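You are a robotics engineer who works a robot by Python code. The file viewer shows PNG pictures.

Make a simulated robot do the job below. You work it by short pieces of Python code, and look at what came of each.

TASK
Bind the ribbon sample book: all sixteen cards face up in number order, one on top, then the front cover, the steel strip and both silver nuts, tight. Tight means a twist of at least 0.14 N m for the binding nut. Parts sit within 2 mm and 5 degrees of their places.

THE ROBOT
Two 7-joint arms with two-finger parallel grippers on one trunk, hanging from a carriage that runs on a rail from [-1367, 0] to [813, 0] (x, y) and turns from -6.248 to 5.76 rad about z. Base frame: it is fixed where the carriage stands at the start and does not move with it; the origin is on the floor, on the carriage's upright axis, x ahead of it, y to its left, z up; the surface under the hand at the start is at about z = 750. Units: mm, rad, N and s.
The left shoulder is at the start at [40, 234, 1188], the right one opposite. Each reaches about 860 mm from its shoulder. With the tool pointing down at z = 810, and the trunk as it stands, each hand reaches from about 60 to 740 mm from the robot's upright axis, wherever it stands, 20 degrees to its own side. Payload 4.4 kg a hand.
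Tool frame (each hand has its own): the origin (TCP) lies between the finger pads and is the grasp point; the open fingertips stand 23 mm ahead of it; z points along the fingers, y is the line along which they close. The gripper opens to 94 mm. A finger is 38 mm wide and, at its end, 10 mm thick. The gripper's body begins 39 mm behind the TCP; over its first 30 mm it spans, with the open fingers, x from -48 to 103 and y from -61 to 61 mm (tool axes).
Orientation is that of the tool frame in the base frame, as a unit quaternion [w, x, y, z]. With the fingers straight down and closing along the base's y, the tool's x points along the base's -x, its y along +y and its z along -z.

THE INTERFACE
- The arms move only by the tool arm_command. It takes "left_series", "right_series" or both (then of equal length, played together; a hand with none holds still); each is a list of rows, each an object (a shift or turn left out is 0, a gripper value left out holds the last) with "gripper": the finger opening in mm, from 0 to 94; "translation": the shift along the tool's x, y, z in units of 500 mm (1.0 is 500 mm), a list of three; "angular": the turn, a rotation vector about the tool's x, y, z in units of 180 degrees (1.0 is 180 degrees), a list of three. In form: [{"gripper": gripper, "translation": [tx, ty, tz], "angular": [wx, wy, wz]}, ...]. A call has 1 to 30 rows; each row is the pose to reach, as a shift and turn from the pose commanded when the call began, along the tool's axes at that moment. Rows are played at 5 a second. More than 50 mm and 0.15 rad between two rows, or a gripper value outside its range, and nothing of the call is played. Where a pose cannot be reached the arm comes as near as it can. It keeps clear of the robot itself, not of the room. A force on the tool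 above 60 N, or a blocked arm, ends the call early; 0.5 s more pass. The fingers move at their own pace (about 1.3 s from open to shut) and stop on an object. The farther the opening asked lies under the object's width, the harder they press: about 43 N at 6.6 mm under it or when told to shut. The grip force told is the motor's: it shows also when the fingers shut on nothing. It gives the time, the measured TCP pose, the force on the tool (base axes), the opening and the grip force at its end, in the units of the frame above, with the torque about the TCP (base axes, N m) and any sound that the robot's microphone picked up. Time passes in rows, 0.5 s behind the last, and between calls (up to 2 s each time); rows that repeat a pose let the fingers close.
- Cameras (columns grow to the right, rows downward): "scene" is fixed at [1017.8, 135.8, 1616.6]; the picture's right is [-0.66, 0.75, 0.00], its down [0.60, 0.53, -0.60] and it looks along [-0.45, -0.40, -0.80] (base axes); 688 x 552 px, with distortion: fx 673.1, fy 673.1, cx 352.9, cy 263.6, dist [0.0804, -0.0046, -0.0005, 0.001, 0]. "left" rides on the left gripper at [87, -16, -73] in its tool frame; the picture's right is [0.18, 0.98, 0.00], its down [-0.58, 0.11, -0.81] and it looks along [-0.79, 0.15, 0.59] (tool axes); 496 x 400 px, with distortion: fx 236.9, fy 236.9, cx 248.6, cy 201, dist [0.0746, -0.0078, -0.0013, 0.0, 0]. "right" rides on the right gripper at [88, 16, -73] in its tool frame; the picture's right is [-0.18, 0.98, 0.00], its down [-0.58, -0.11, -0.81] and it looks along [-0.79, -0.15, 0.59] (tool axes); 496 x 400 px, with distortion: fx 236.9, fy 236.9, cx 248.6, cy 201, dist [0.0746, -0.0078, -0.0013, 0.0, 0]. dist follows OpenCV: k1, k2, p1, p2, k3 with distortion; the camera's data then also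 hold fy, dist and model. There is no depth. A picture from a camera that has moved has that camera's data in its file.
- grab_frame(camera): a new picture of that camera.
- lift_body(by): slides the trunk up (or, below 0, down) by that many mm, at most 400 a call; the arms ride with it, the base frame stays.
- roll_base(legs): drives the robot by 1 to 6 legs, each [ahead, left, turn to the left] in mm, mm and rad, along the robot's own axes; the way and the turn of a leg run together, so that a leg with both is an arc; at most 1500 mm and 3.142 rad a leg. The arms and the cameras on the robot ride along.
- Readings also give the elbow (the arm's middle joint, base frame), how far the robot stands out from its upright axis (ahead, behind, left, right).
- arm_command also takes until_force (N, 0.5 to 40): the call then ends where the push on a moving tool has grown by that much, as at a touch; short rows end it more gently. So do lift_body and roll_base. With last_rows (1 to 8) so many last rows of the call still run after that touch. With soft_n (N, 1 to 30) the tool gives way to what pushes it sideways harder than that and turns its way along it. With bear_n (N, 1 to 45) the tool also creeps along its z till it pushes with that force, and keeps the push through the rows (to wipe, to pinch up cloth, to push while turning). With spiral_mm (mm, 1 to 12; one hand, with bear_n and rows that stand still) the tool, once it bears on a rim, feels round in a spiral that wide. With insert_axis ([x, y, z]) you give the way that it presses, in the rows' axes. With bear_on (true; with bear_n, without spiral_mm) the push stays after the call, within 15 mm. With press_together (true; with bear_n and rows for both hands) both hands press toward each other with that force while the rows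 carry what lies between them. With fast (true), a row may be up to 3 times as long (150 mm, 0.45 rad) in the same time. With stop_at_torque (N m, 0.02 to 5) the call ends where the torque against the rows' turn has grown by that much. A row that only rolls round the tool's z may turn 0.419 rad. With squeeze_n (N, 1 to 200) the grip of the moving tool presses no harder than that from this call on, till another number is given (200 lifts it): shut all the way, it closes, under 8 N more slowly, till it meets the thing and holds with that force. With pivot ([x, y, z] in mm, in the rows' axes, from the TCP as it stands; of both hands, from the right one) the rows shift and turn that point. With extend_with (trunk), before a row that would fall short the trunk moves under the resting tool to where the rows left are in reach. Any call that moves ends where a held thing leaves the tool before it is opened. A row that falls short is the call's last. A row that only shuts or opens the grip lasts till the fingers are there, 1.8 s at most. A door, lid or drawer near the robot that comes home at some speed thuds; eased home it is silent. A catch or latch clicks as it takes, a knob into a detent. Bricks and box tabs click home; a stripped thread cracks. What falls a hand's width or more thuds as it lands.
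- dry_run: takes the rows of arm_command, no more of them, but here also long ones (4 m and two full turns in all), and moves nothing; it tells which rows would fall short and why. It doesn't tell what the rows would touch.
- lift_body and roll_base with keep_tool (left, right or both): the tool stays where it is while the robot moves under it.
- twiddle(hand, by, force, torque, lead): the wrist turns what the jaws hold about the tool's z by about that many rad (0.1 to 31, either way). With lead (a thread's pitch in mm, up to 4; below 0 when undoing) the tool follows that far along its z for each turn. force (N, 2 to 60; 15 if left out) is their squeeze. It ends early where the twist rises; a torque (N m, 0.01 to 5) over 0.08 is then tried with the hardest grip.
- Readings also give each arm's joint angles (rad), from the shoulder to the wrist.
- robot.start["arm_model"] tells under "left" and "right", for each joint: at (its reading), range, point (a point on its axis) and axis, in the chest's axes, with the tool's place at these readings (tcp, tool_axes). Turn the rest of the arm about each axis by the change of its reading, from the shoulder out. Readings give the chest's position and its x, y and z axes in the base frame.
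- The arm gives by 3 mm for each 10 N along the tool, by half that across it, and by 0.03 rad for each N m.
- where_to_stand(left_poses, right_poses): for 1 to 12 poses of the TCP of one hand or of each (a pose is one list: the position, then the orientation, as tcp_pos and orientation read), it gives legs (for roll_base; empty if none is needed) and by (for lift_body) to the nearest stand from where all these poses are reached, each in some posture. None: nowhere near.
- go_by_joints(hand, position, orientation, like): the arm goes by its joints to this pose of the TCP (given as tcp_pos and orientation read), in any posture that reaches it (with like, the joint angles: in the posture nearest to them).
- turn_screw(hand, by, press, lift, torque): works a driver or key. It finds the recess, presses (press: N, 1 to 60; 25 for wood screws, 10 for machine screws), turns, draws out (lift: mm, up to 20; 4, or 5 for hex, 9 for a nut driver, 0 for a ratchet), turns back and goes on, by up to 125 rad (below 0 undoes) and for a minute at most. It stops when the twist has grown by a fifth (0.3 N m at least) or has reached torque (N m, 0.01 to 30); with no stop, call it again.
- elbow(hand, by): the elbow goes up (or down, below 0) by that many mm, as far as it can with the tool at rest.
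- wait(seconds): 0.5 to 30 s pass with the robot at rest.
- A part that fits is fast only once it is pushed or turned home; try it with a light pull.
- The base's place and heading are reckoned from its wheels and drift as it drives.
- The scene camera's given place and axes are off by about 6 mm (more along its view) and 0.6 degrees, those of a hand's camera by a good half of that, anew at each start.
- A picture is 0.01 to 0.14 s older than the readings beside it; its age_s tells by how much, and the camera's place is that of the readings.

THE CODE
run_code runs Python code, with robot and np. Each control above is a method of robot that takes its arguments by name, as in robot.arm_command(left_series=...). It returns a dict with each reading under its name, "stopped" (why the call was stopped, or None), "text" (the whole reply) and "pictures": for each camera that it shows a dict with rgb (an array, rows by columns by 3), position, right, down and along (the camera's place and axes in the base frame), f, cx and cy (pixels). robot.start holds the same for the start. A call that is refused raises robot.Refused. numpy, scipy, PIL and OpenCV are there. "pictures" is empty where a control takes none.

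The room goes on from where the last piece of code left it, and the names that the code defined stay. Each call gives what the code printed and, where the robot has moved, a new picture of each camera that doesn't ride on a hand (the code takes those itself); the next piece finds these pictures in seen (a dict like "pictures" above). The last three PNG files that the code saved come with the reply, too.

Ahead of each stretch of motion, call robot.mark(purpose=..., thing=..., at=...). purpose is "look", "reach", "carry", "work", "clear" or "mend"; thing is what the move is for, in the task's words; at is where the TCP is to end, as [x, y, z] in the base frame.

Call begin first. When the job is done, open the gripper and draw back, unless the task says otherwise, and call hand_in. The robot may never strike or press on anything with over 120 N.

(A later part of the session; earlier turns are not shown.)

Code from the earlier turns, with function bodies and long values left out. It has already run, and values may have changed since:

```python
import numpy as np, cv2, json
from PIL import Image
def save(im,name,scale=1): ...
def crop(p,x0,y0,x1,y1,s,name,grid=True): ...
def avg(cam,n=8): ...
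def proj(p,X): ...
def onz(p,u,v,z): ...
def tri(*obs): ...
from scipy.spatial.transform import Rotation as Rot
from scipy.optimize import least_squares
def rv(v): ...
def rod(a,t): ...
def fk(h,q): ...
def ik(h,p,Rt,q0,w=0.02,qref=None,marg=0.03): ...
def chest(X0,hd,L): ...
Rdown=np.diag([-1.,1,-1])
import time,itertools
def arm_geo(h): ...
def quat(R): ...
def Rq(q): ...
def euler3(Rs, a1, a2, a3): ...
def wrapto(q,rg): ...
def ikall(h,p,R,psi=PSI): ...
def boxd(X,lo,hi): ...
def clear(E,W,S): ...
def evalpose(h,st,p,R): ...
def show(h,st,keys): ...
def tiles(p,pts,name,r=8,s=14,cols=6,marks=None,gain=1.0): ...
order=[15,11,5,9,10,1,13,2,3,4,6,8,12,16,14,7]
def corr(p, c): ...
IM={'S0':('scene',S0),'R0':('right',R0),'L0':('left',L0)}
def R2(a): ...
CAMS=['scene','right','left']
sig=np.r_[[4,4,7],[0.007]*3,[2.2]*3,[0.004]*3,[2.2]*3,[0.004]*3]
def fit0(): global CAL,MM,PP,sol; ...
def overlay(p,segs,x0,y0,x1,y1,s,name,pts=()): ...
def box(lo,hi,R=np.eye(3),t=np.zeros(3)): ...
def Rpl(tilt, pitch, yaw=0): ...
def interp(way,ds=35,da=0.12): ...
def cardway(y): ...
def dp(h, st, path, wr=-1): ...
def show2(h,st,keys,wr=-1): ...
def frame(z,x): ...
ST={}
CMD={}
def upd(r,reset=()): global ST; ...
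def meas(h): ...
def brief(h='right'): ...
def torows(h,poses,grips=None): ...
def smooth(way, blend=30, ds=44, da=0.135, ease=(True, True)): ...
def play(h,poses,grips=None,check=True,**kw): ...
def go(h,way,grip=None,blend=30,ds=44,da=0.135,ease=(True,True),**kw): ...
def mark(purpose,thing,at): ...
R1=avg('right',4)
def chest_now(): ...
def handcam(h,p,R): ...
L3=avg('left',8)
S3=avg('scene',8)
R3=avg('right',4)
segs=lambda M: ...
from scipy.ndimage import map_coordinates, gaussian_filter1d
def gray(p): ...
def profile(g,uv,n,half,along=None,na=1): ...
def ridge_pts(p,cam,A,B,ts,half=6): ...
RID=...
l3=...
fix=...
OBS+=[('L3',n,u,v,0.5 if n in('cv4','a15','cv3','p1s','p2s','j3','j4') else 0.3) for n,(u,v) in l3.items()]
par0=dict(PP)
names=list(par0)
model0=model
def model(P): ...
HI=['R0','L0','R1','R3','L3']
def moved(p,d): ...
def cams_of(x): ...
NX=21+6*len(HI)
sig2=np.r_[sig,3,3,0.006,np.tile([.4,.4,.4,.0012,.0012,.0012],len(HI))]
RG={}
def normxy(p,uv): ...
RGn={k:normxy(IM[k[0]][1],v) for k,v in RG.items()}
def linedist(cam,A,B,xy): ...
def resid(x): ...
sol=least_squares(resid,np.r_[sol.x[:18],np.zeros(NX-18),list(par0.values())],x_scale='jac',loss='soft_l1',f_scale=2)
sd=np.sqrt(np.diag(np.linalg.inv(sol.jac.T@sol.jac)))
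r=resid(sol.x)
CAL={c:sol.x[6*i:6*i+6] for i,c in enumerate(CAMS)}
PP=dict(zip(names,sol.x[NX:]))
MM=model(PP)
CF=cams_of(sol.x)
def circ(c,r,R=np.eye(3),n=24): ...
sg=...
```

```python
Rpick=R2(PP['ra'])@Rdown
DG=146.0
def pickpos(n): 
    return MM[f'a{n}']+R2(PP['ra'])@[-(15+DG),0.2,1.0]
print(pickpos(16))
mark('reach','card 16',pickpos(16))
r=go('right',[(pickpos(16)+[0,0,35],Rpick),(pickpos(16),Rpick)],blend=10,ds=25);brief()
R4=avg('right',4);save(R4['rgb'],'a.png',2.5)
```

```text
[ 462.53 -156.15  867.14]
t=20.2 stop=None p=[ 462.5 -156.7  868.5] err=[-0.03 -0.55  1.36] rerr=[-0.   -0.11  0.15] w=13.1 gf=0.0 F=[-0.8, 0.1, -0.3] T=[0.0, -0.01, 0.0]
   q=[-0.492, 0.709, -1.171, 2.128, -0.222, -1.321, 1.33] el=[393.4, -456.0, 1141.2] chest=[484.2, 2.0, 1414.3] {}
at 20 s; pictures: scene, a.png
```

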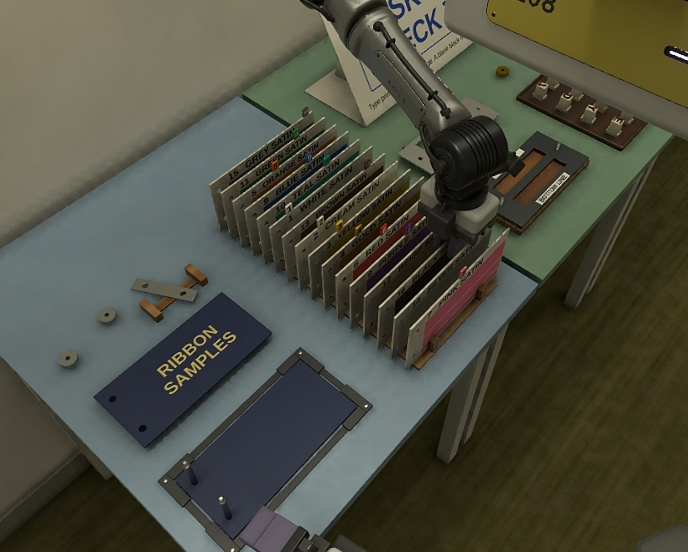

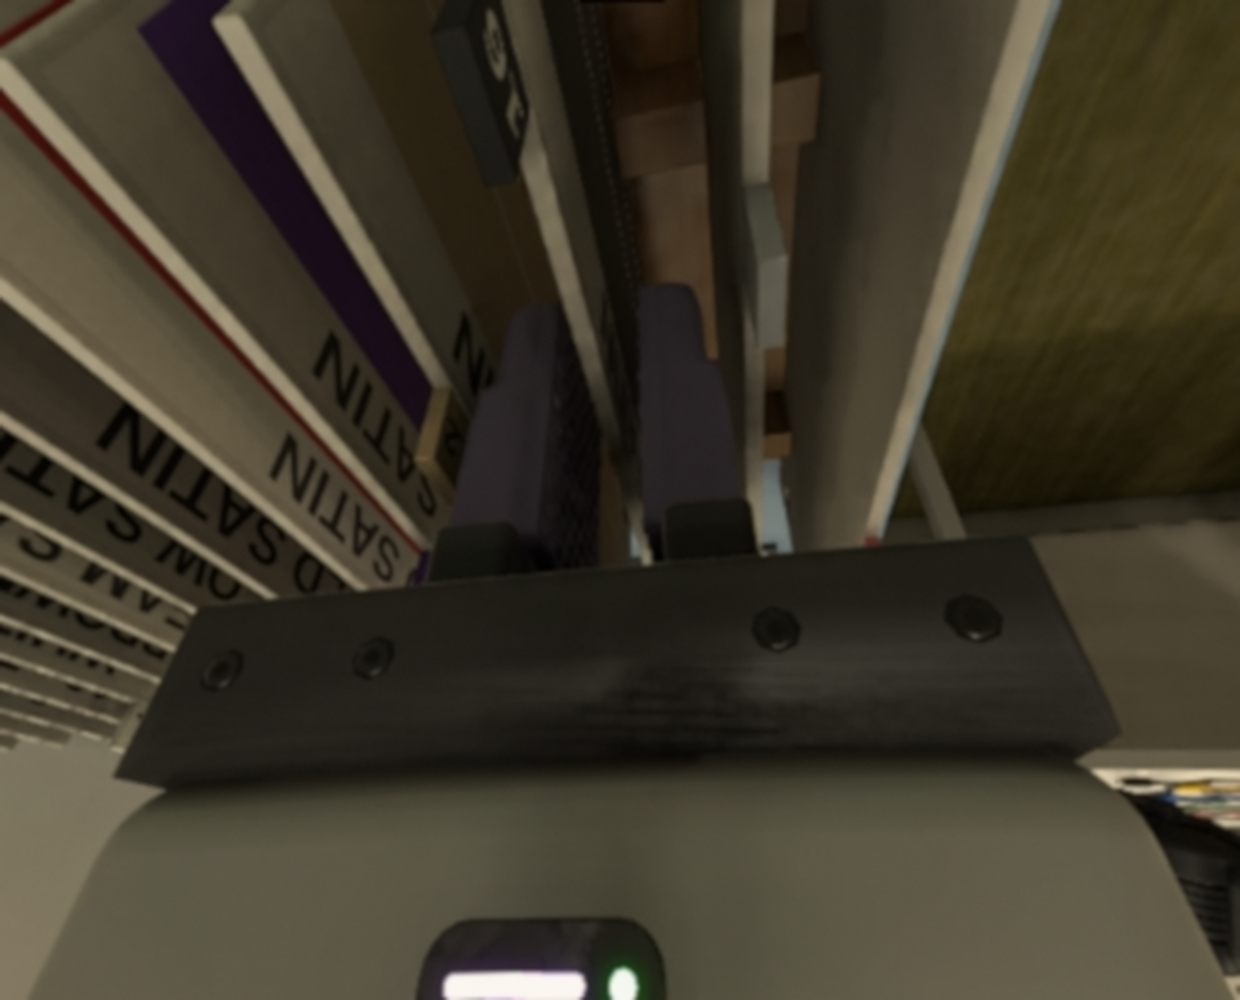

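```python
mark('reach','card 16',pickpos(16))
r=play('right',[CMD['right']],[0],check=False);brief()
R5=avg('right',4);save(R5['rgb'],'a.png',2.5);grasp16=meas('right')
PM=(MM['p1t']+MM['p2t'])/2;YAW=PP['rj']+PP['rk'];print(PM,YAW)
HOLE=np.array([-DG,0,56.])   # middle of the two holes in the tool frame
def placepose(zh,al=7,be=4,hole=HOLE,dyaw=0):
    R=Rpl(al,be,YAW+dyaw);return np.array([PM[0],PM[1],zh])-R@hole,R
cardpts=np.array([[x,0,z] for x in np.linspace(-161,69,24) for z in np.linspace(1,111,12)])
def gb(lo,hi,n=4): return np.array(list(itertools.product(*[np.linspace(a,b,n) for a,b in zip(lo,hi)])),float)
handpts=np.r_[gb([-26,-49,-97],[26,49,-41]),gb([-48,-16,-90],[-26,16,-41]),gb([72,0,-92],[104,32,-55]),gb([-47,-47,-205],[47,47,-110])]
def clearance(poses,card=True,n=None):
    out=[]
    pl_,Rl_=CMD['left']
    for p,R in poses:
        C=cardpts@R.T+p;H=handpts@R.T+p
        X=np.r_[C,H] if card else H
        dpost=min(np.linalg.norm(np.c_[X[:,:2]-MM[k][:2],np.maximum(X[:,2]-MM[k][2],0)],axis=1).min() for k in('p1t','p2t'))
        dl=boxd((X-pl_)@Rl_,np.array([-48,-62,-210]),np.array([48,62,23])).min()
        drack=boxd(H,np.array([393,-498,700]),np.array([625,-102,878])).min()
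        dcr=boxd(C,np.array([393,-498,700]),np.array([625,-102,878])).min() if card and (abs(R[2,2]+1)>2e-4 or abs(p[1]-poses[0][0][1])>4) else 999
        out.append([dpost,dl,drack,dcr,X[:,2].min()])
    return np.array(out)
def carryway(n,zh=833,al=7,be=4,hole=HOLE,dyaw=0):
    p0=pickpos(n);ph,Rh=placepose(zh,al,be,hole,dyaw);ex=R2(PP['ra'])@[1,0,0]
    return [(p0+[0,0,45],Rpick),(p0+ex*270+[0,0,85],Rpick),(ph+[0,0,42],Rpl(al*0.8,be+8,YAW)),(ph,Rh)]
way=carryway(16,838);poses,idx=smooth([CMD['right']]+way,28);print(len(poses))
for (p,R),c_ in zip(poses,clearance(poses)):print(p.round(),np.degrees(np.arccos(-R[2,2])).round(),c_.round())
print(robot.dry_run(right_series=torows('right',poses))['text'])
```

```text
t=21.0 stop=None p=[ 462.6 -156.6  868.5] err=[ 0.07 -0.45  1.36] rerr=[-0.   -0.11  0.15] w=2.3 gf=43.2 F=[-0.3, 0.5, -0.3] T=[-0.02, 0.02, 0.01]
   q=[-0.492, 0.707, -1.171, 2.128, -0.222, -1.321, 1.328] el=[393.4, -456.0, 1141.2] chest=[484.2, 2.0, 1414.3] {}
[ 924.28 -176.27  822.39] -0.006181060246503295
21
code22:28: RuntimeWarning: invalid value encountered in arccos
  for (p,R),c_ in zip(poses,clearance(poses)):print(p.round(),np.degrees(np.arccos(-R[2,2])).round(),c_.round())
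[ 463. -156.  881.] nan [301. 268.  44. 999. 770.]
[ 471. -156.  908.] nan [292. 259.  71. 999. 797.]
[ 512. -156.  919.] nan [252. 221.  82. 999. 808.]
[ 555. -157.  926.] nan [209. 181.  89. 999. 815.]
[ 597. -157.  932.] nan [167. 143.  95. 999. 821.]
[ 640. -157.  938.] nan [124. 110. 101. 999. 827.]
[ 683. -157.  945.] nan [ 82.  84. 112. 999. 834.]
[ 726. -159.  950.] 1.0 [ 43.  77. 127.  32. 839.]
[ 738. -166.  946.] 9.0 [ 30.  79. 124.  43. 835.]
[ 742. -173.  942.] 16.0 [ 25.  79. 119.  47. 832.]
[ 747. -180.  937.] 24.0 [ 21.  73. 113.  51. 831.]
[ 752. -187.  932.] 32.0 [ 20.  68. 107.  55. 831.]
[ 756. -194.  927.] 39.0 [ 22.  63. 101.  60. 833.]
[ 761. -202.  922.] 47.0 [ 25.  58.  94.  64. 836.]
[ 765. -209.  917.] 54.0 [ 29.  54.  87.  69. 841.]
[ 770. -216.  912.] 62.0 [ 33.  51.  80.  74. 847.]
[ 774. -223.  907.] 70.0 [ 39.  50.  74.  79. 854.]
[ 778. -229.  900.] 77.0 [ 41.  50.  67.  83. 858.]
[ 779. -231.  883.] 82.0 [ 31.  52.  57.  85. 838.]
[ 779. -231.  866.] 85.0 [ 19.  54.  52.  85. 819.]
[ 779. -231.  860.] 86.0 [ 14.  55.  51.  86. 811.]
every row is in reach
at 21 s; pictures: scene, a.png
```

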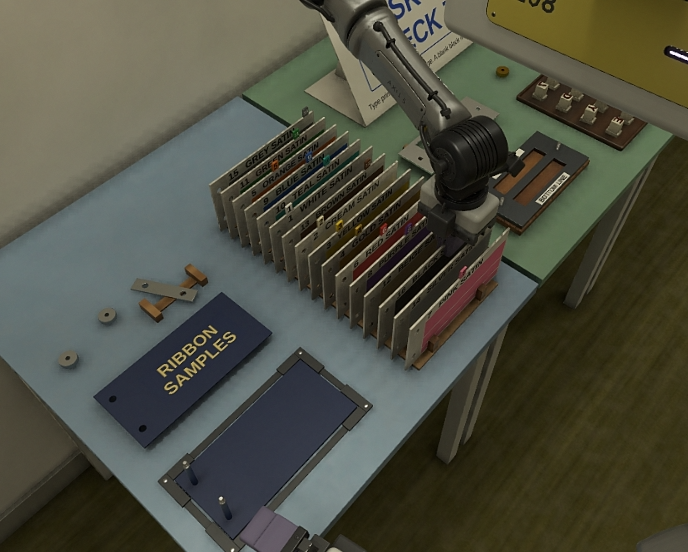

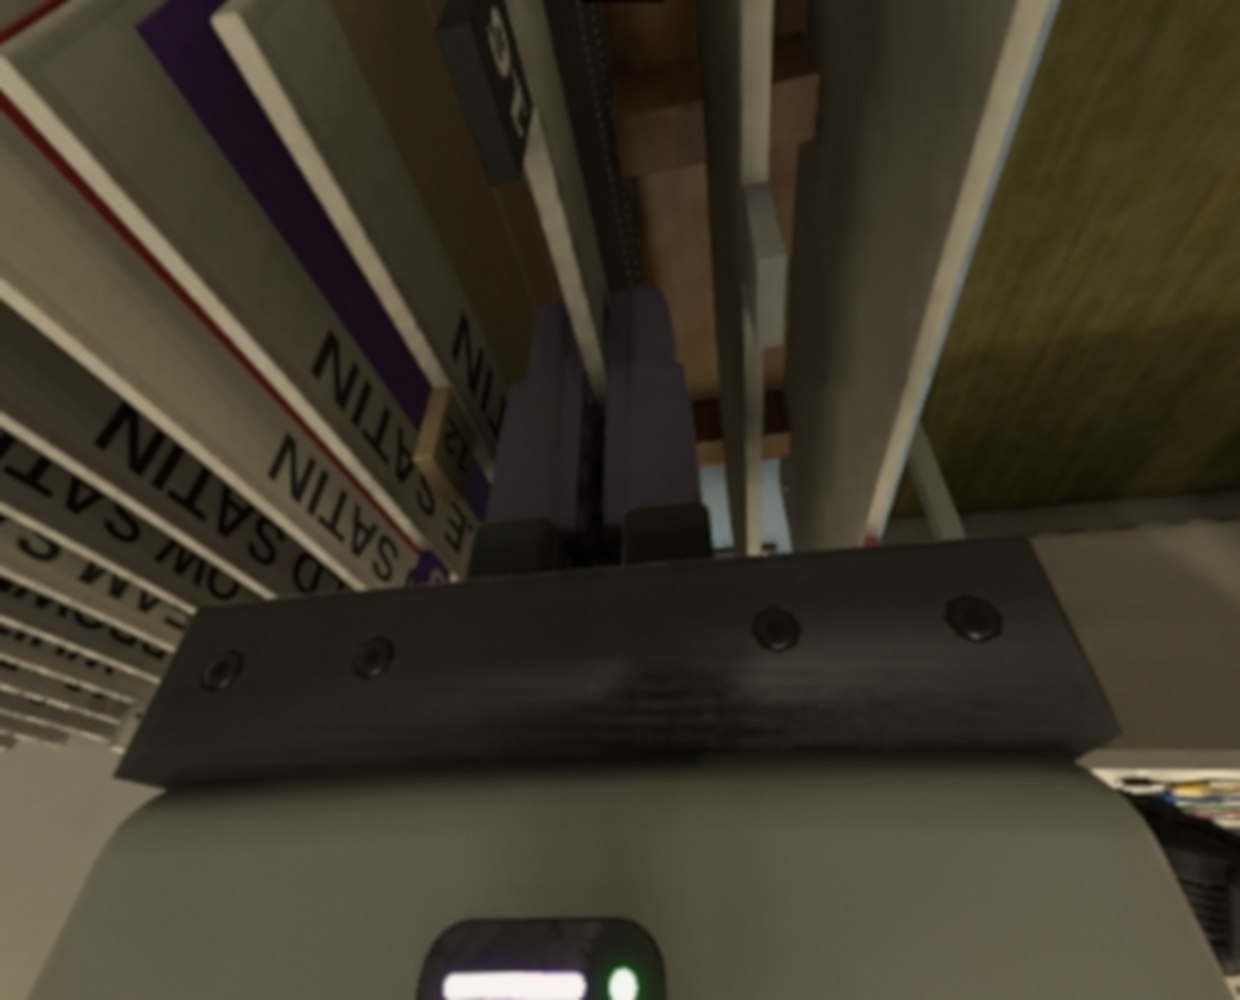

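```python
mark('carry','card 16',way[-1][0])
r=play('right',poses);brief()
S6=avg('scene',4);L6=avg('left',4);R6=avg('right',4);st6=dict(ST)
save(L6['rgb'],'a.png',2.5);crop(S6,120,400,300,552,7,'b.png');save(R6['rgb'],'c.png',2)
```

```text
t=25.7 stop=None p=[ 777.4 -233.7  860. ] err=[-2.1  -2.46  0.33] rerr=[-0.03 -0.13 -0.45] w=2.3 gf=43.5 F=[1.1, 0.2, -1.2] T=[-0.03, -0.02, 0.02]
   q=[-0.077, 0.541, -0.415, 1.168, 2.183, -1.403, -0.511] el=[526.7, -416.6, 1086.4] chest=[484.1, 2.0, 1414.8] {}
at 26 s; pictures: scene, a.png, b.png, c.png
```

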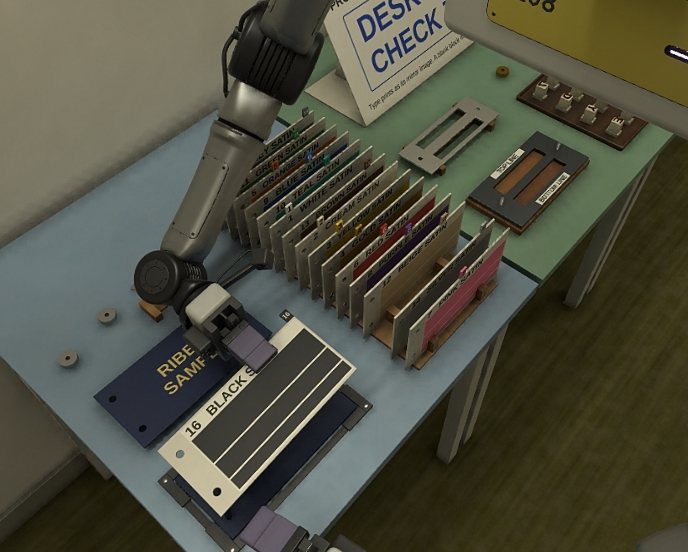

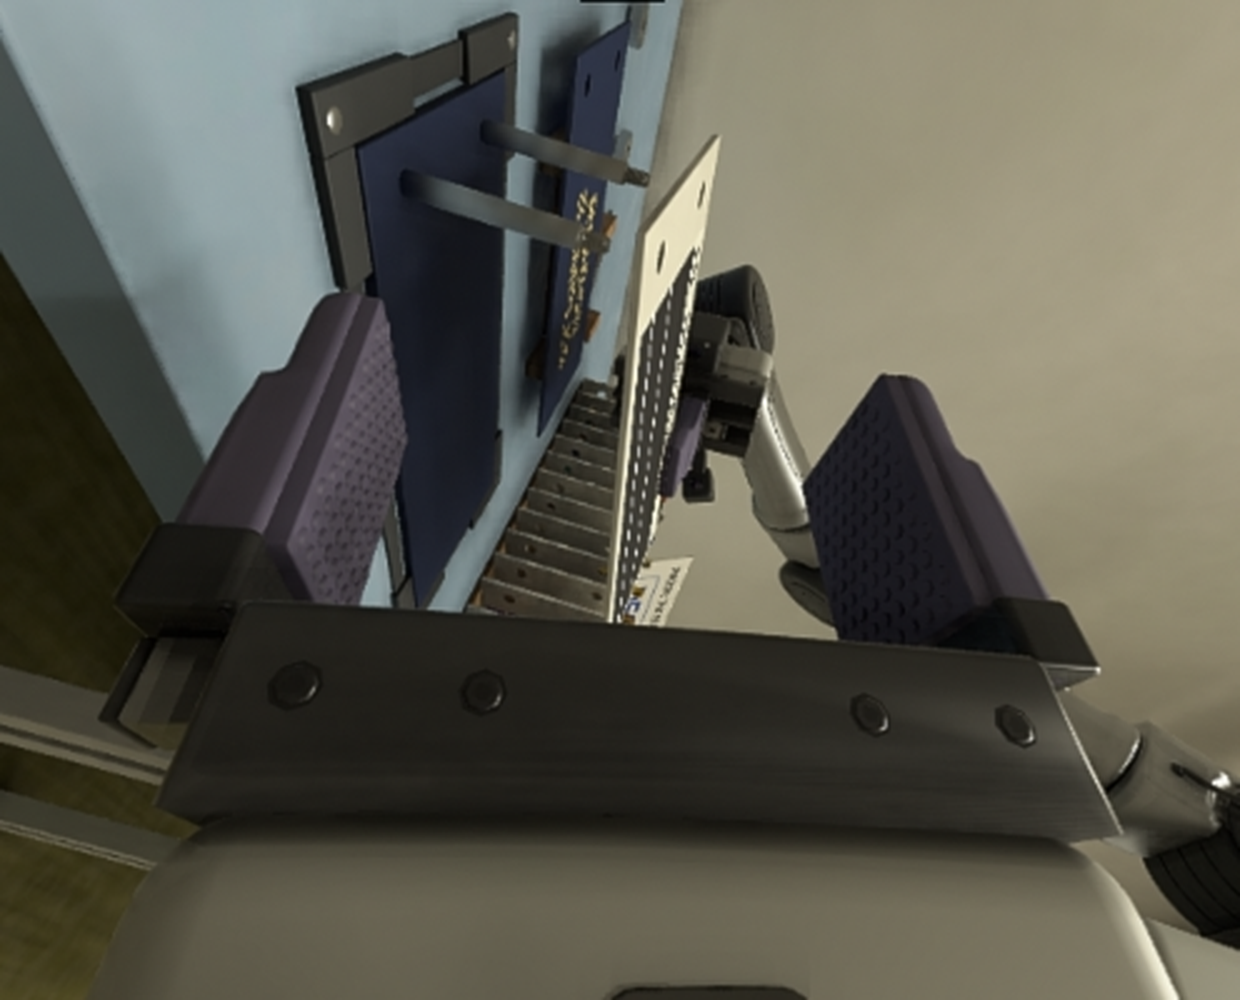

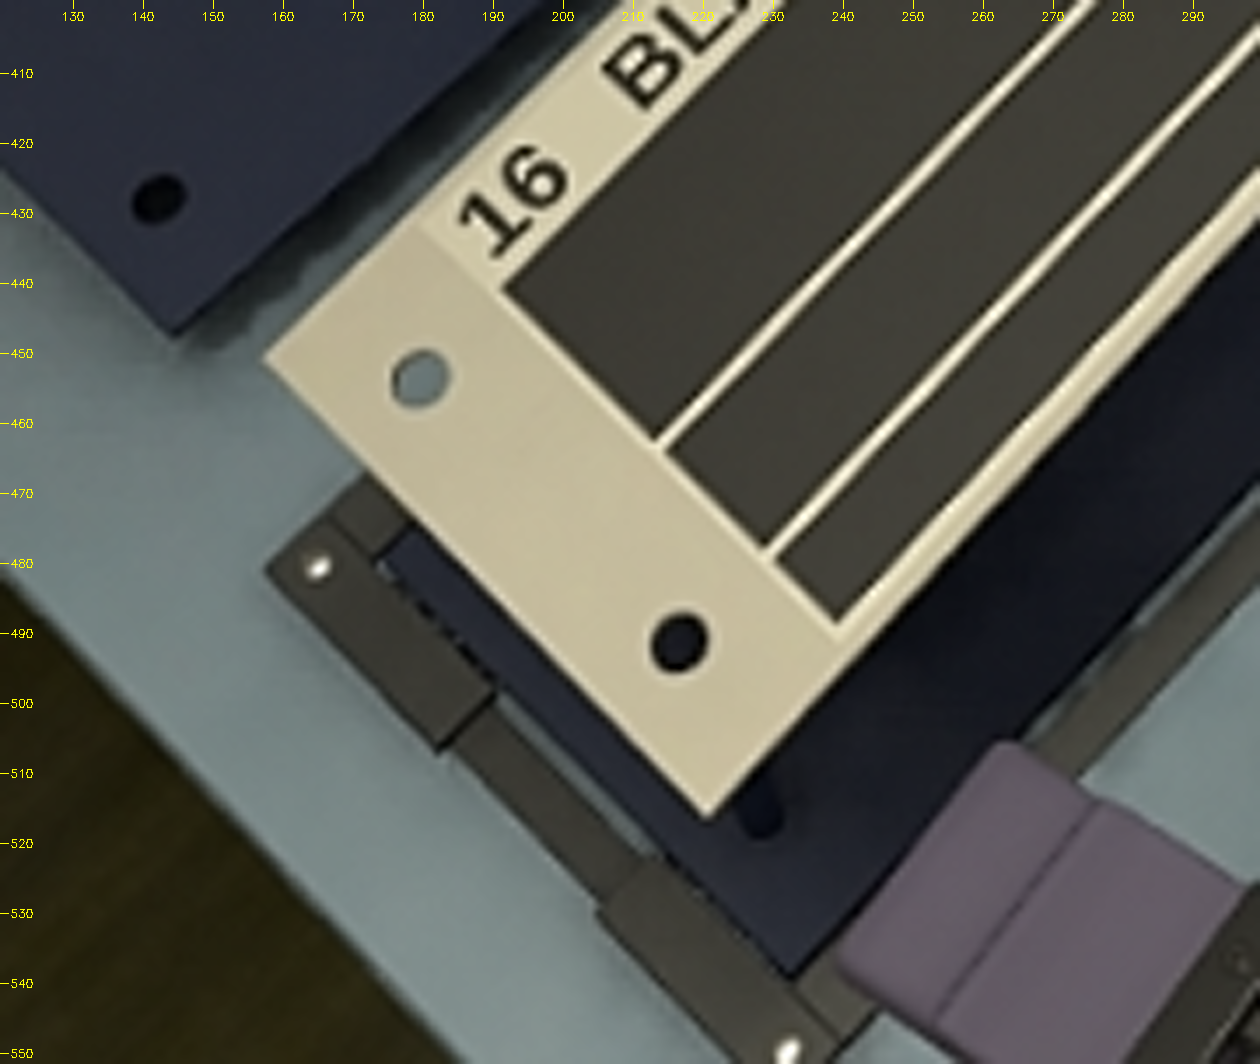

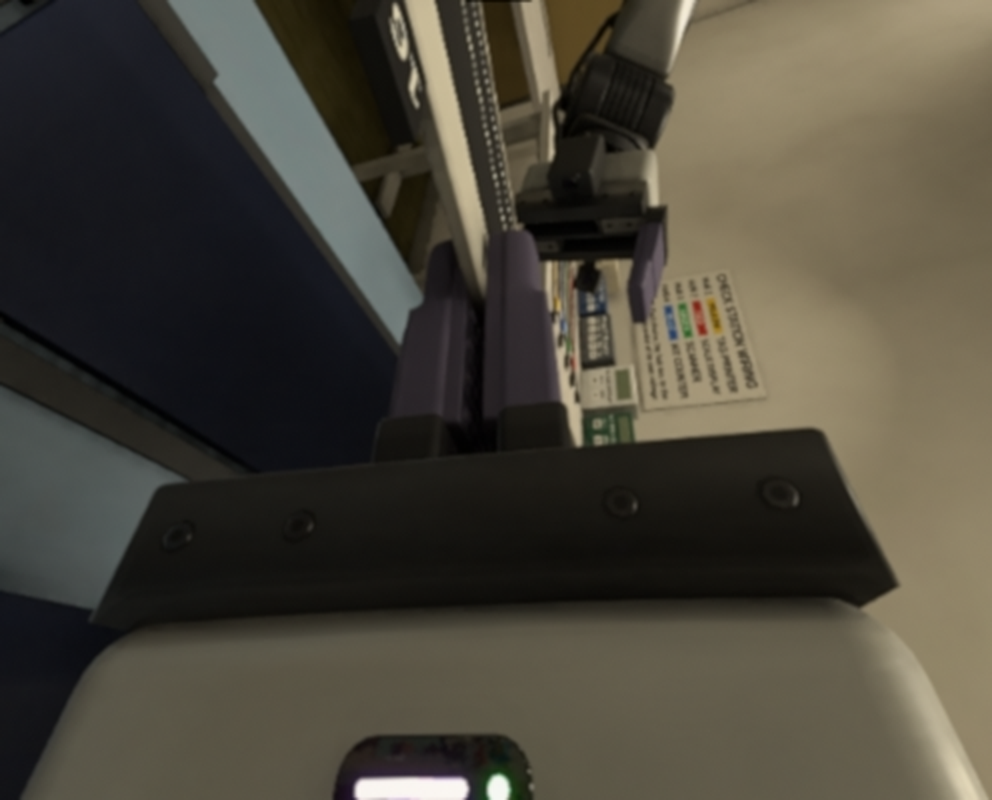

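```python
g3=gray(L3).astype(np.float32)
PATCH={'j4':(MM['j4'],13,14),'j3':(MM['j3'],8,12),'cv2':(MM['cv2']+[-8,-10,0],8,16),'m':(MM['j4']+[0,-60,0],14,9)}
def patch_shift(gref,g,uv,ru,rv_):
    u,v=int(round(uv[0])),int(round(uv[1]));v0=max(v-rv_,2)
    T=gref[v0:v+rv_+1,u-ru:u+ru+1];W=np.float32([[1,0,u-ru],[0,1,v0]])
    cc,W=cv2.findTransformECC(T,g,W,cv2.MOTION_TRANSLATION,(3,60,1e-5),None,3)
    return np.array([W[0,2]-(u-ru),W[1,2]-v0]),cc
dL3=sol.x[21+6*HI.index('L3'):27+6*HI.index('L3')]
def leftcam(L,verbose=False):
    cam=corr(L,CAL['left']+dL3);g=gray(L).astype(np.float32);ob=[]
    for k,(X,ru,rv_) in PATCH.items():
        uv=proj(CF['L3'],X)[0]
        try:
            d,cc=patch_shift(g3,g,uv,ru,rv_)
            if cc>0.93: ob.append((X,uv+d))
            if verbose:print(k,d,round(cc,3),'pred',proj(cam,X)[0]-uv)
        except cv2.error: pass
    f=lambda c:np.r_[np.concatenate([(proj(corr(cam,c),X)[0]-uv)/0.12 for X,uv in ob]) if ob else [],c/np.r_[[.2]*3,[.0007]*3]]
    return corr(cam,least_squares(f,np.zeros(6),x_scale=np.r_[[.2]*3,[.0007]*3],loss='soft_l1').x)
def ringfit(g,cam,c,R,r=5,search=5,sign=1):
    # c centre, R: columns 0,1 span the ring's plane; returns image centre of a ring that is darker inside
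    a=np.linspace(0,2*np.pi,40,endpoint=False);X=c+r*(np.outer(np.cos(a),R[:,0])+np.outer(np.sin(a),R[:,1]))
    uv=proj(cam,X);c0=proj(cam,c)[0];t=np.roll(uv,-1,0)-np.roll(uv,1,0);ln=np.linalg.norm(t,axis=1);n=np.c_[t[:,1],-t[:,0]]/ln[:,None];n*=np.sign(((uv-c0)*n).sum(1))[:,None]
    w=np.sqrt(ln/ln.mean());lg=np.sqrt(g+5)
    def sc(d):
        o=uv[None]+d[:,None]+0.8*n;i=uv[None]+d[:,None]-0.8*n
        D=sign*(map_coordinates(lg,[o[...,1],o[...,0]],order=3,prefilter=False)-map_coordinates(lg,[i[...,1],i[...,0]],order=3,prefilter=False))
        return (np.sign(D)*np.abs(D)**0.6*w).mean(1)
    d=np.zeros(2)
    for rad,st in((search,0.5),(0.6,0.1),(0.12,0.03)):
        G=np.arange(-rad,rad+1e-6,st);D=d+np.array(np.meshgrid(G,G)).reshape(2,-1).T;s=sc(D);d=D[s.argmax()]
    return c0+d,s.max()
SC=CF['S0']
def measure_card(S,L,p,R,hole=None,th=1.4,verbose=True,search=5):
    hole=HOLE if hole is None else hole
    lc=leftcam(L);gs,gl=gray(S),gray(L);Rp=np.c_[R[:,0],R[:,2],R[:,1]];out=[];vis=[]
    for s in(-1,1):
        c=p+R@(hole+[0,th,32*s])
        us,qs=ringfit(gs,SC,c,Rp,search=search);ul,ql=ringfit(gl,lc,c,Rp,search=search+2)
        X,res=tri((SC,*us),(lc,*ul));out.append(X);vis.append((us,ul))
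        if verbose:print('  hole',s,X,'pred',X-c,'res',res,'q',round(qs,2),round(ql,2))
    return np.array(out),vis,lc
leftcam(L6,True)
p,R=meas('right');H,vis,lc=measure_card(S6,L6,p,R)
print('holes in tool',(H-p)@R,np.linalg.norm(H[1]-H[0]));print('holes-posts',H-[MM['p1t'],MM['p2t']])
Rp=np.c_[R[:,0],R[:,2],R[:,1]];sg=[circ(h,5,Rp) for h in H]+[circ(MM[k+'s'],4) for k in('p1','p2')]+[circ(MM[k+'t'],3) for k in('p1','p2')]
hm=H.mean(0);sg+=box([-15,-55,-2.8],[215,55,0],Rp,hm)
overlay(lc,sg,220,45,300,125,12,'a.png');overlay(dict(SC,rgb=S6['rgb']),sg,150,300,370,530,5,'b.png')
```

```text
j4 [-0.55  0.96] 0.985 pred [-1.18  2.69]
j3 [-0.41  0.58] 0.996 pred [-0.61  2.06]
cv2 [-0.18  0.38] 0.992 pred [-0.39  1.66]
m [-0.47  0.75] 0.982 pred [-0.89  2.35]
  hole -1 [ 923.82 -211.    844.11] pred [1.17 0.71 1.85] res [array([ 0., -0.]), array([ 0., -0.])] q 1.77 1.52
  hole 1 [ 924.48 -146.81  839.88] pred [1.47 1.05 2.09] res [array([-0.1,  0. ]), array([-0. ,  0.2])] q 3.02 2.04
holes in tool [[-146.93    3.42   24.59]
 [-147.19    3.72   88.92]] 64.33038083277084
holes-posts [[-0.26 -2.74 21.72]
 [ 0.   -2.54 17.49]]
at 26 s; pictures: a.png, b.png
```

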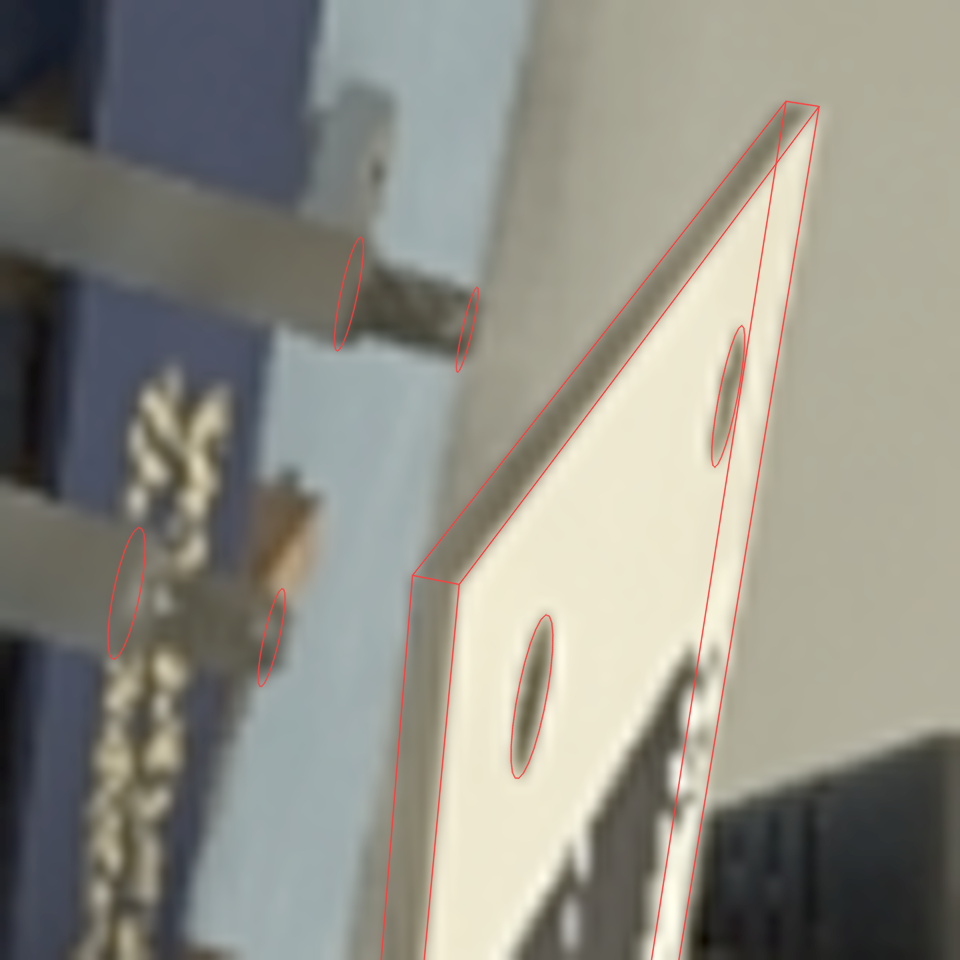

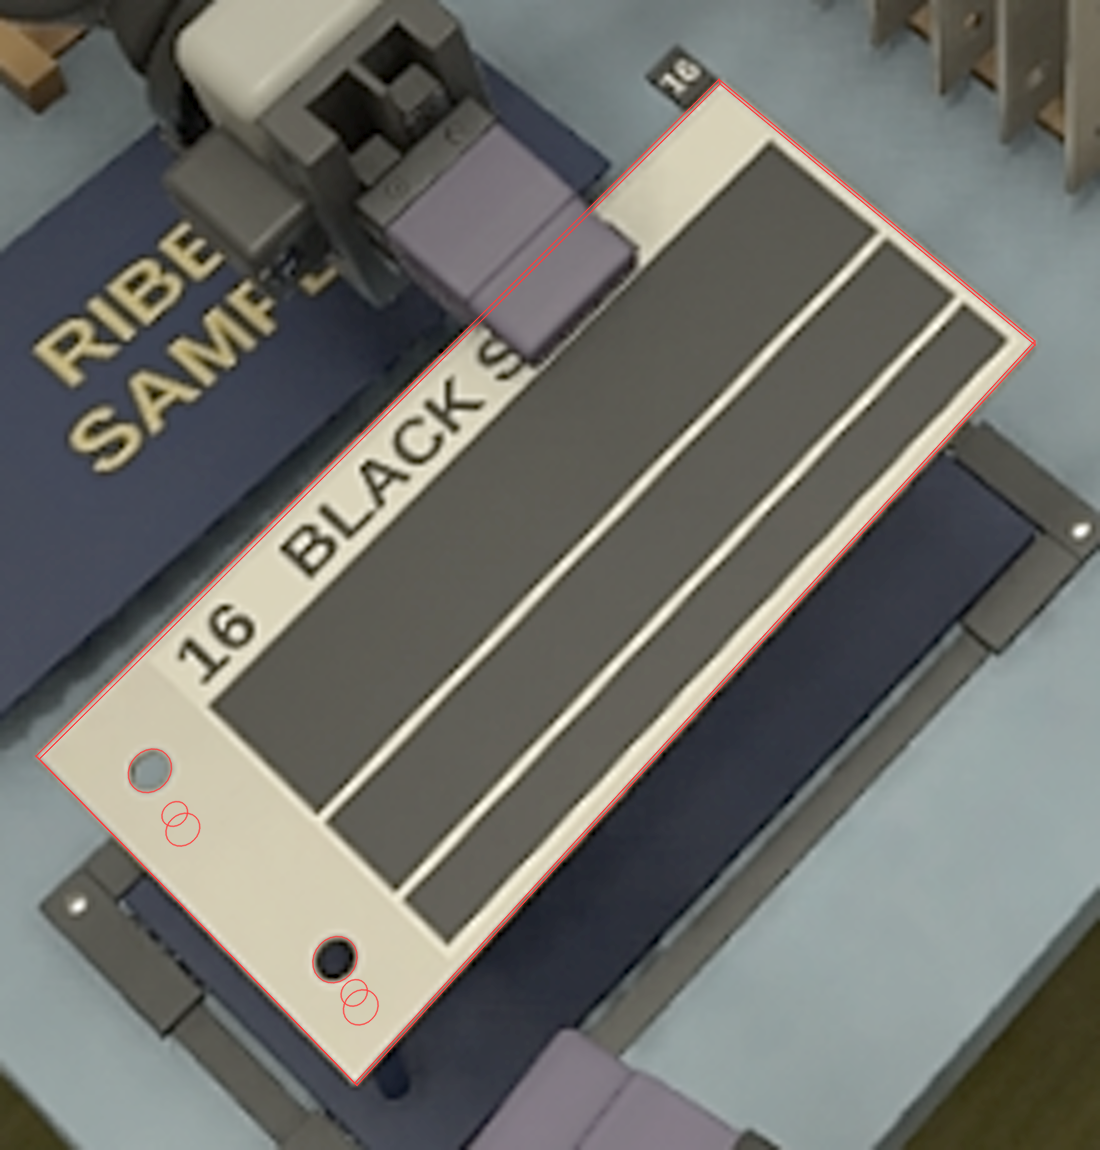

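```python
def leftcam(L,verbose=False):
    cam=dict(CF['L3'],rgb=L['rgb']);g=gray(L).astype(np.float32);ob=[]
    for k,(X,ru,rv_) in PATCH.items():
        uv=proj(CF['L3'],X)[0]
        try:
            d,cc=patch_shift(g3,g,uv,ru,rv_)
            if cc>0.93: ob.append((X,uv+d))
            if verbose:print(k,d,round(cc,3))
        except cv2.error: pass
    sg_=np.r_[[.7]*3,[.002]*3]
    f=lambda c:np.r_[np.concatenate([(proj(corr(cam,c),X)[0]-uv)/0.12 for X,uv in ob]) if ob else [],c/sg_]
    return corr(cam,least_squares(f,np.zeros(6),x_scale=sg_,loss='soft_l1').x)
POST=np.array([MM['p1t'],MM['p2t']])
def look(n=2,verbose=True,hole=None,search=5):
    global Sx,Lx,Hx,lcx
    Sx=avg('scene',n);Lx=avg('left',n);p,R=meas('right')
    Hx,vis,lcx=measure_card(Sx,Lx,p,R,hole=HOLE+[-1,2,0.6] if hole is None else hole,verbose=verbose,search=search)
    e=Hx-POST
    print('  holes-posts',e[0],e[1],'tool',((Hx-p)@R).mean(0))
    return e
def viz(name='a.png'):
    p,R=meas('right');Rp=np.c_[R[:,0],R[:,2],R[:,1]]
    sg=[circ(h,5,Rp) for h in Hx]+[circ(X-[0,0,10],4) for X in POST]+[circ(X,3) for X in POST]
    overlay(lcx,sg,205,45,295,115,8,'/tmp/t1.png');overlay(dict(SC,rgb=Sx['rgb']),sg,165,445,235,515,8,'/tmp/t2.png')
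    Image.fromarray(np.hstack([np.array(Image.open('/tmp/t1.png')),np.array(Image.open('/tmp/t2.png'))])).save(name)
def step(d,n=3,R=None,**kw):
    p0,R0=CMD['right'];R=R0 if R is None else R;w=Rot.from_matrix(R0.T@R).as_rotvec()
    fr=(1-np.cos(np.pi*np.arange(1,n+1)/n))/2 if n>2 else np.arange(1,n+1)/n
    return play('right',[(p0+np.array(d)*f,R0@rv(w*f)) for f in fr],check=False,**kw)
H,vis,lc=measure_card(S6,L6,*meas('right'));e=H-POST;print(e)
d=np.array([-e[:,0].mean(),-e[:,1].mean(),-11])
mark('carry','card 16',placepose(805)[0])
step(d,2);brief();e=look();viz()
```

```text
hole -1 [ 923.87 -211.16  843.83] pred [1.23 0.55 1.57] res [array([-0.1,  0. ]), array([-0. ,  0.1])] q 1.77 1.5
  hole 1 [ 924.5  -147.03  839.41] pred [1.49 0.84 1.61] res [array([-0.2,  0.1]), array([-0.1,  0.3])] q 3.02 2.03
[[-0.21 -2.89 21.44]
 [ 0.02 -2.76 17.02]]
t=26.5 stop=None p=[ 778.9 -230.1  848.7] err=[-0.69 -1.68  0.03] rerr=[-0.02 -0.21 -0.37] w=2.3 gf=43.1 F=[-0.9, 0.5, -0.2] T=[0.0, 0.01, -0.01]
   q=[-0.056, 0.517, -0.424, 1.112, 2.171, -1.417, -0.538] el=[535.3, -410.1, 1080.5] chest=[484.1, 2.0, 1414.8] {}
  hole -1 [ 924.51 -207.12  832.97] pred [-0.86  0.05 -0.01] res [array([-0.2,  0.1]), array([-0.1,  0.2])] q 2.41 1.75
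  hole 1 [ 925.   -143.06  828.47] pred [-0.65  0.27 -0.05] res [array([-0.1,  0.1]), array([-0.1,  0.2])] q 3.11 2.25
  holes-posts [ 0.43  1.15 10.58] [0.52 1.21 6.08] tool [-146.25    3.3    56.76]
at 27 s; pictures: scene, t1.png, t2.png, a.png
```

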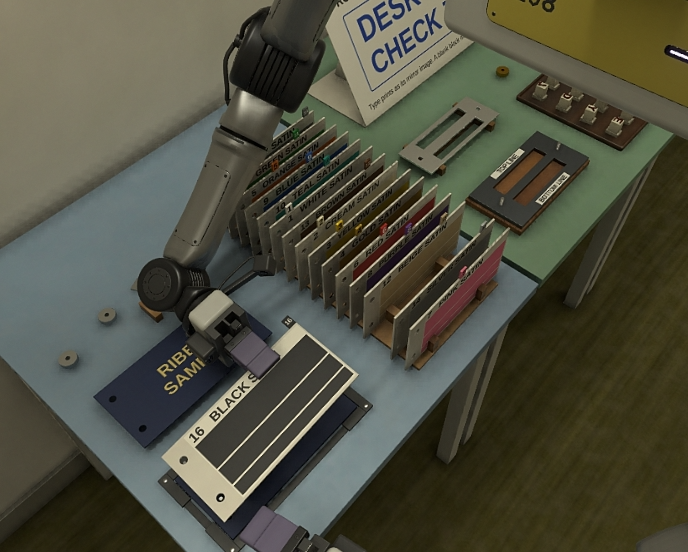

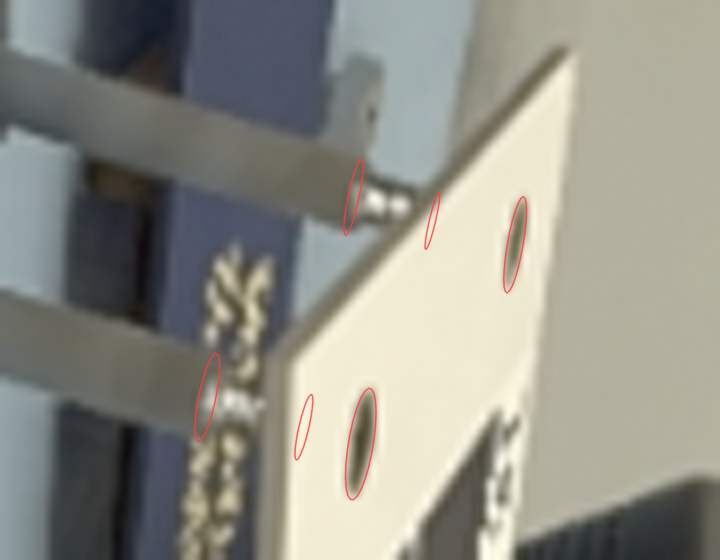

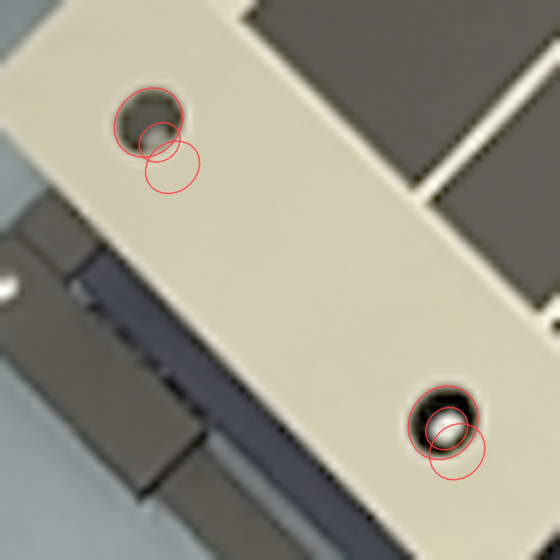

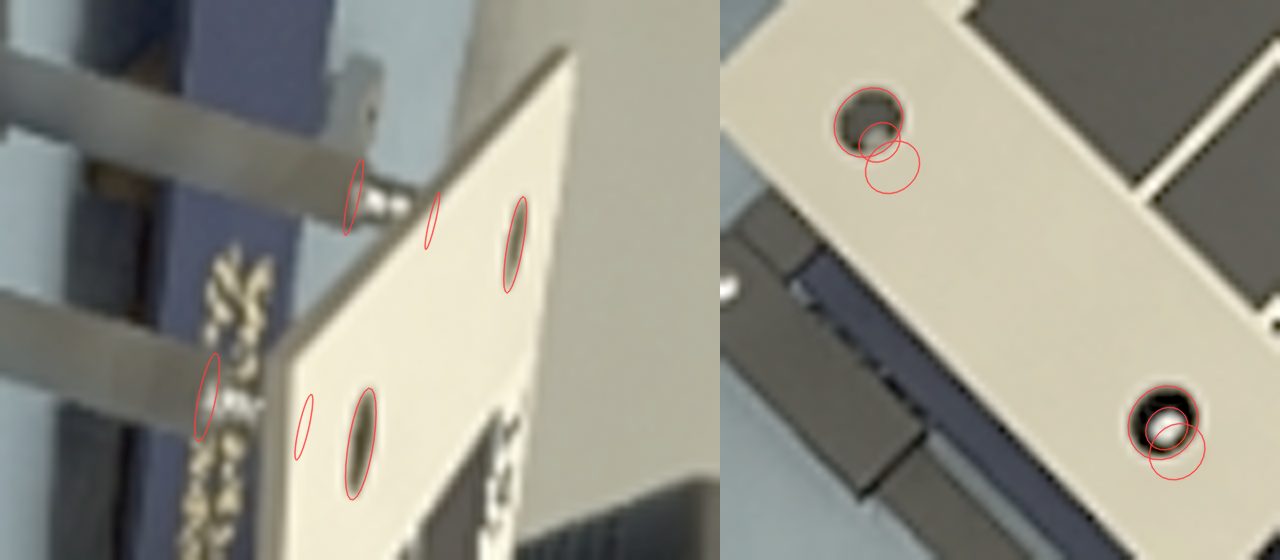

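```python
import io
def ov(p,segs,x0,y0,x1,y1,s,gam=0.7):
    c=cv2.resize(p['rgb'][y0:y1,x0:x1],None,fx=s,fy=s,interpolation=cv2.INTER_CUBIC)
    c=np.clip(255*(c/255.)**gam,0,255).astype(np.uint8).copy()
    for sg in segs:
        sg=np.array(sg,float);dense=np.concatenate([np.linspace(a,b,6) for a,b in zip(sg[:-1],sg[1:])])
        uv=(proj(p,dense)-[x0,y0]+0.5)*s-0.5
        cv2.polylines(c,[np.round(uv*16).astype(np.int32)],False,(255,60,60),1,cv2.LINE_AA,4)
    return c
def vizarr():
    p,R=meas('right');Rp=np.c_[R[:,0],R[:,2],R[:,1]]
    sg=[circ(h,5,Rp) for h in Hx]+[circ(X,3) for X in POST]
    return np.hstack([ov(lcx,sg,205,45,295,115,8),ov(dict(SC,rgb=Sx['rgb']),sg,165,445,235,515,8)])
def viz(name='a.png'): Image.fromarray(vizarr()).save(name)
step([-0.3,-1.1,-10],2);brief();e=look(search=2);viz()
```

```text
t=27.4 stop=None p=[ 777.6 -230.6  839.9] err=[-1.69 -1.08  1.23] rerr=[-0.18 -0.21 -0.36] w=2.3 gf=42.7 F=[-1.0, -0.4, 0.3] T=[-0.02, 0.01, 0.05]
   q=[-0.038, 0.499, -0.429, 1.052, 2.164, -1.436, -0.569] el=[539.1, -404.3, 1077.5] chest=[484.2, 1.9, 1414.8] {}
  hole -1 [ 924.05 -208.62  822.67] pred [-0.01 -0.93 -1.44] res [array([-0.1,  0. ]), array([-0. ,  0.1])] q 2.65 1.9
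  hole 1 [ 924.4  -144.93  817.99] pred [ 0.07 -1.07 -1.48] res [array([-0.1,  0. ]), array([-0. ,  0.1])] q 2.78 1.89
  holes-posts [-0.03 -0.36  0.28] [-0.08 -0.66 -4.4 ] tool [-147.21    1.88   55.71]
at 27 s; pictures: scene, a.png
```

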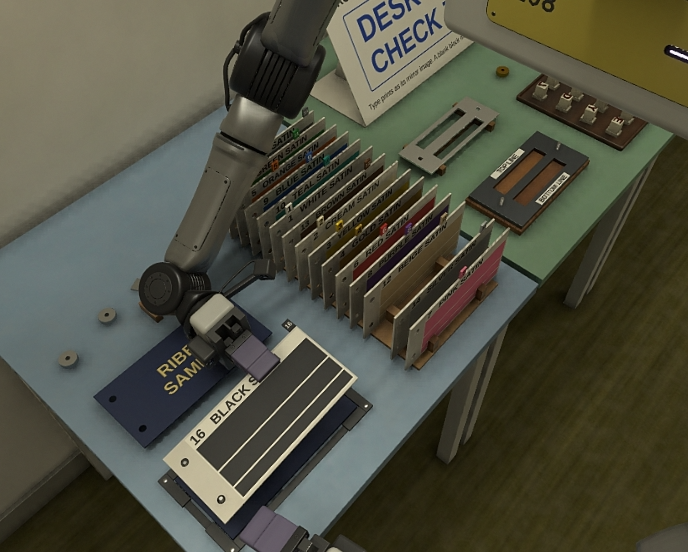

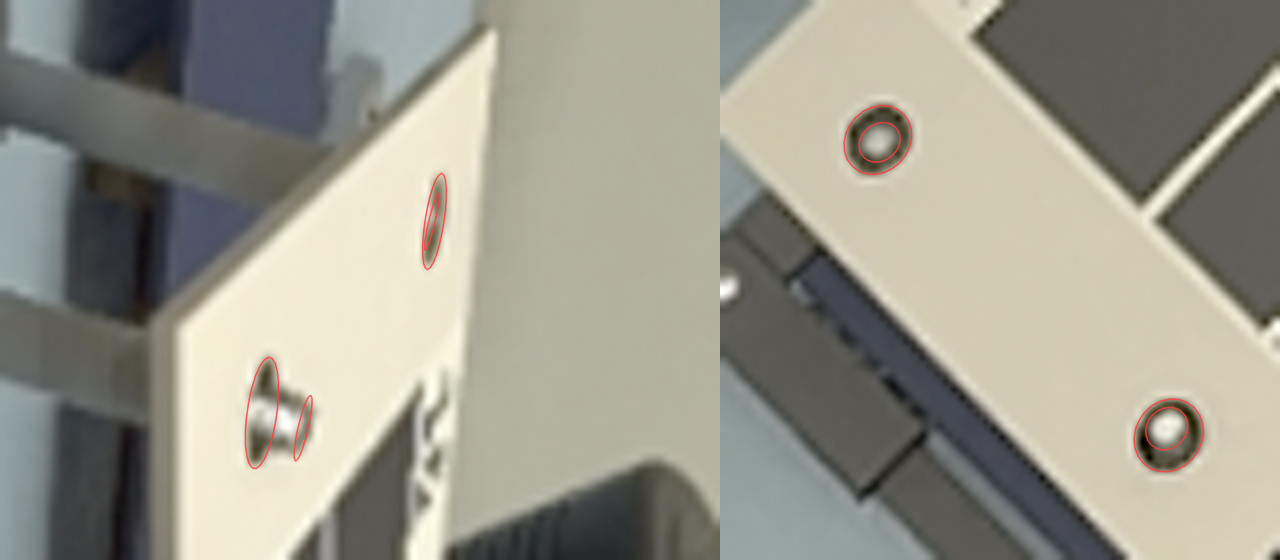

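```python
r=step([0.3,0.6,-11.5],2,until_force=4);brief();print(r['stopped']);e=look(search=2);viz()
cmd16=CMD['right'];print(cmd16[0])
```

```text
t=28.2 stop=None p=[ 777.1 -229.7  826.8] err=[-2.49 -0.78 -0.37] rerr=[-0.02 -0.21 -0.37] w=2.3 gf=43.1 F=[0.5, -0.2, 0.1] T=[-0.04, 0.0, 0.01]
   q=[-0.014, 0.475, -0.435, 0.981, 2.157, -1.459, -0.606] el=[550.0, -393.1, 1077.1] chest=[484.1, 2.0, 1414.8] {}
None
  hole -1 [ 923.91 -208.07  810.97] pred [ 0.34 -1.3  -0.11] res [array([-0.1,  0.1]), array([-0. ,  0.2])] q 2.17 1.75
  hole 1 [ 924.39 -144.42  806.29] pred [ 0.55 -1.49 -0.33] res [array([-0.1,  0. ]), array([-0. ,  0.2])] q 2.07 1.64
  holes-posts [ -0.17   0.19 -11.42] [ -0.08  -0.15 -16.1 ] tool [-147.48    3.14   55.23]
[ 779.59 -228.92  827.17]
at 28 s; pictures: scene, a.png
```

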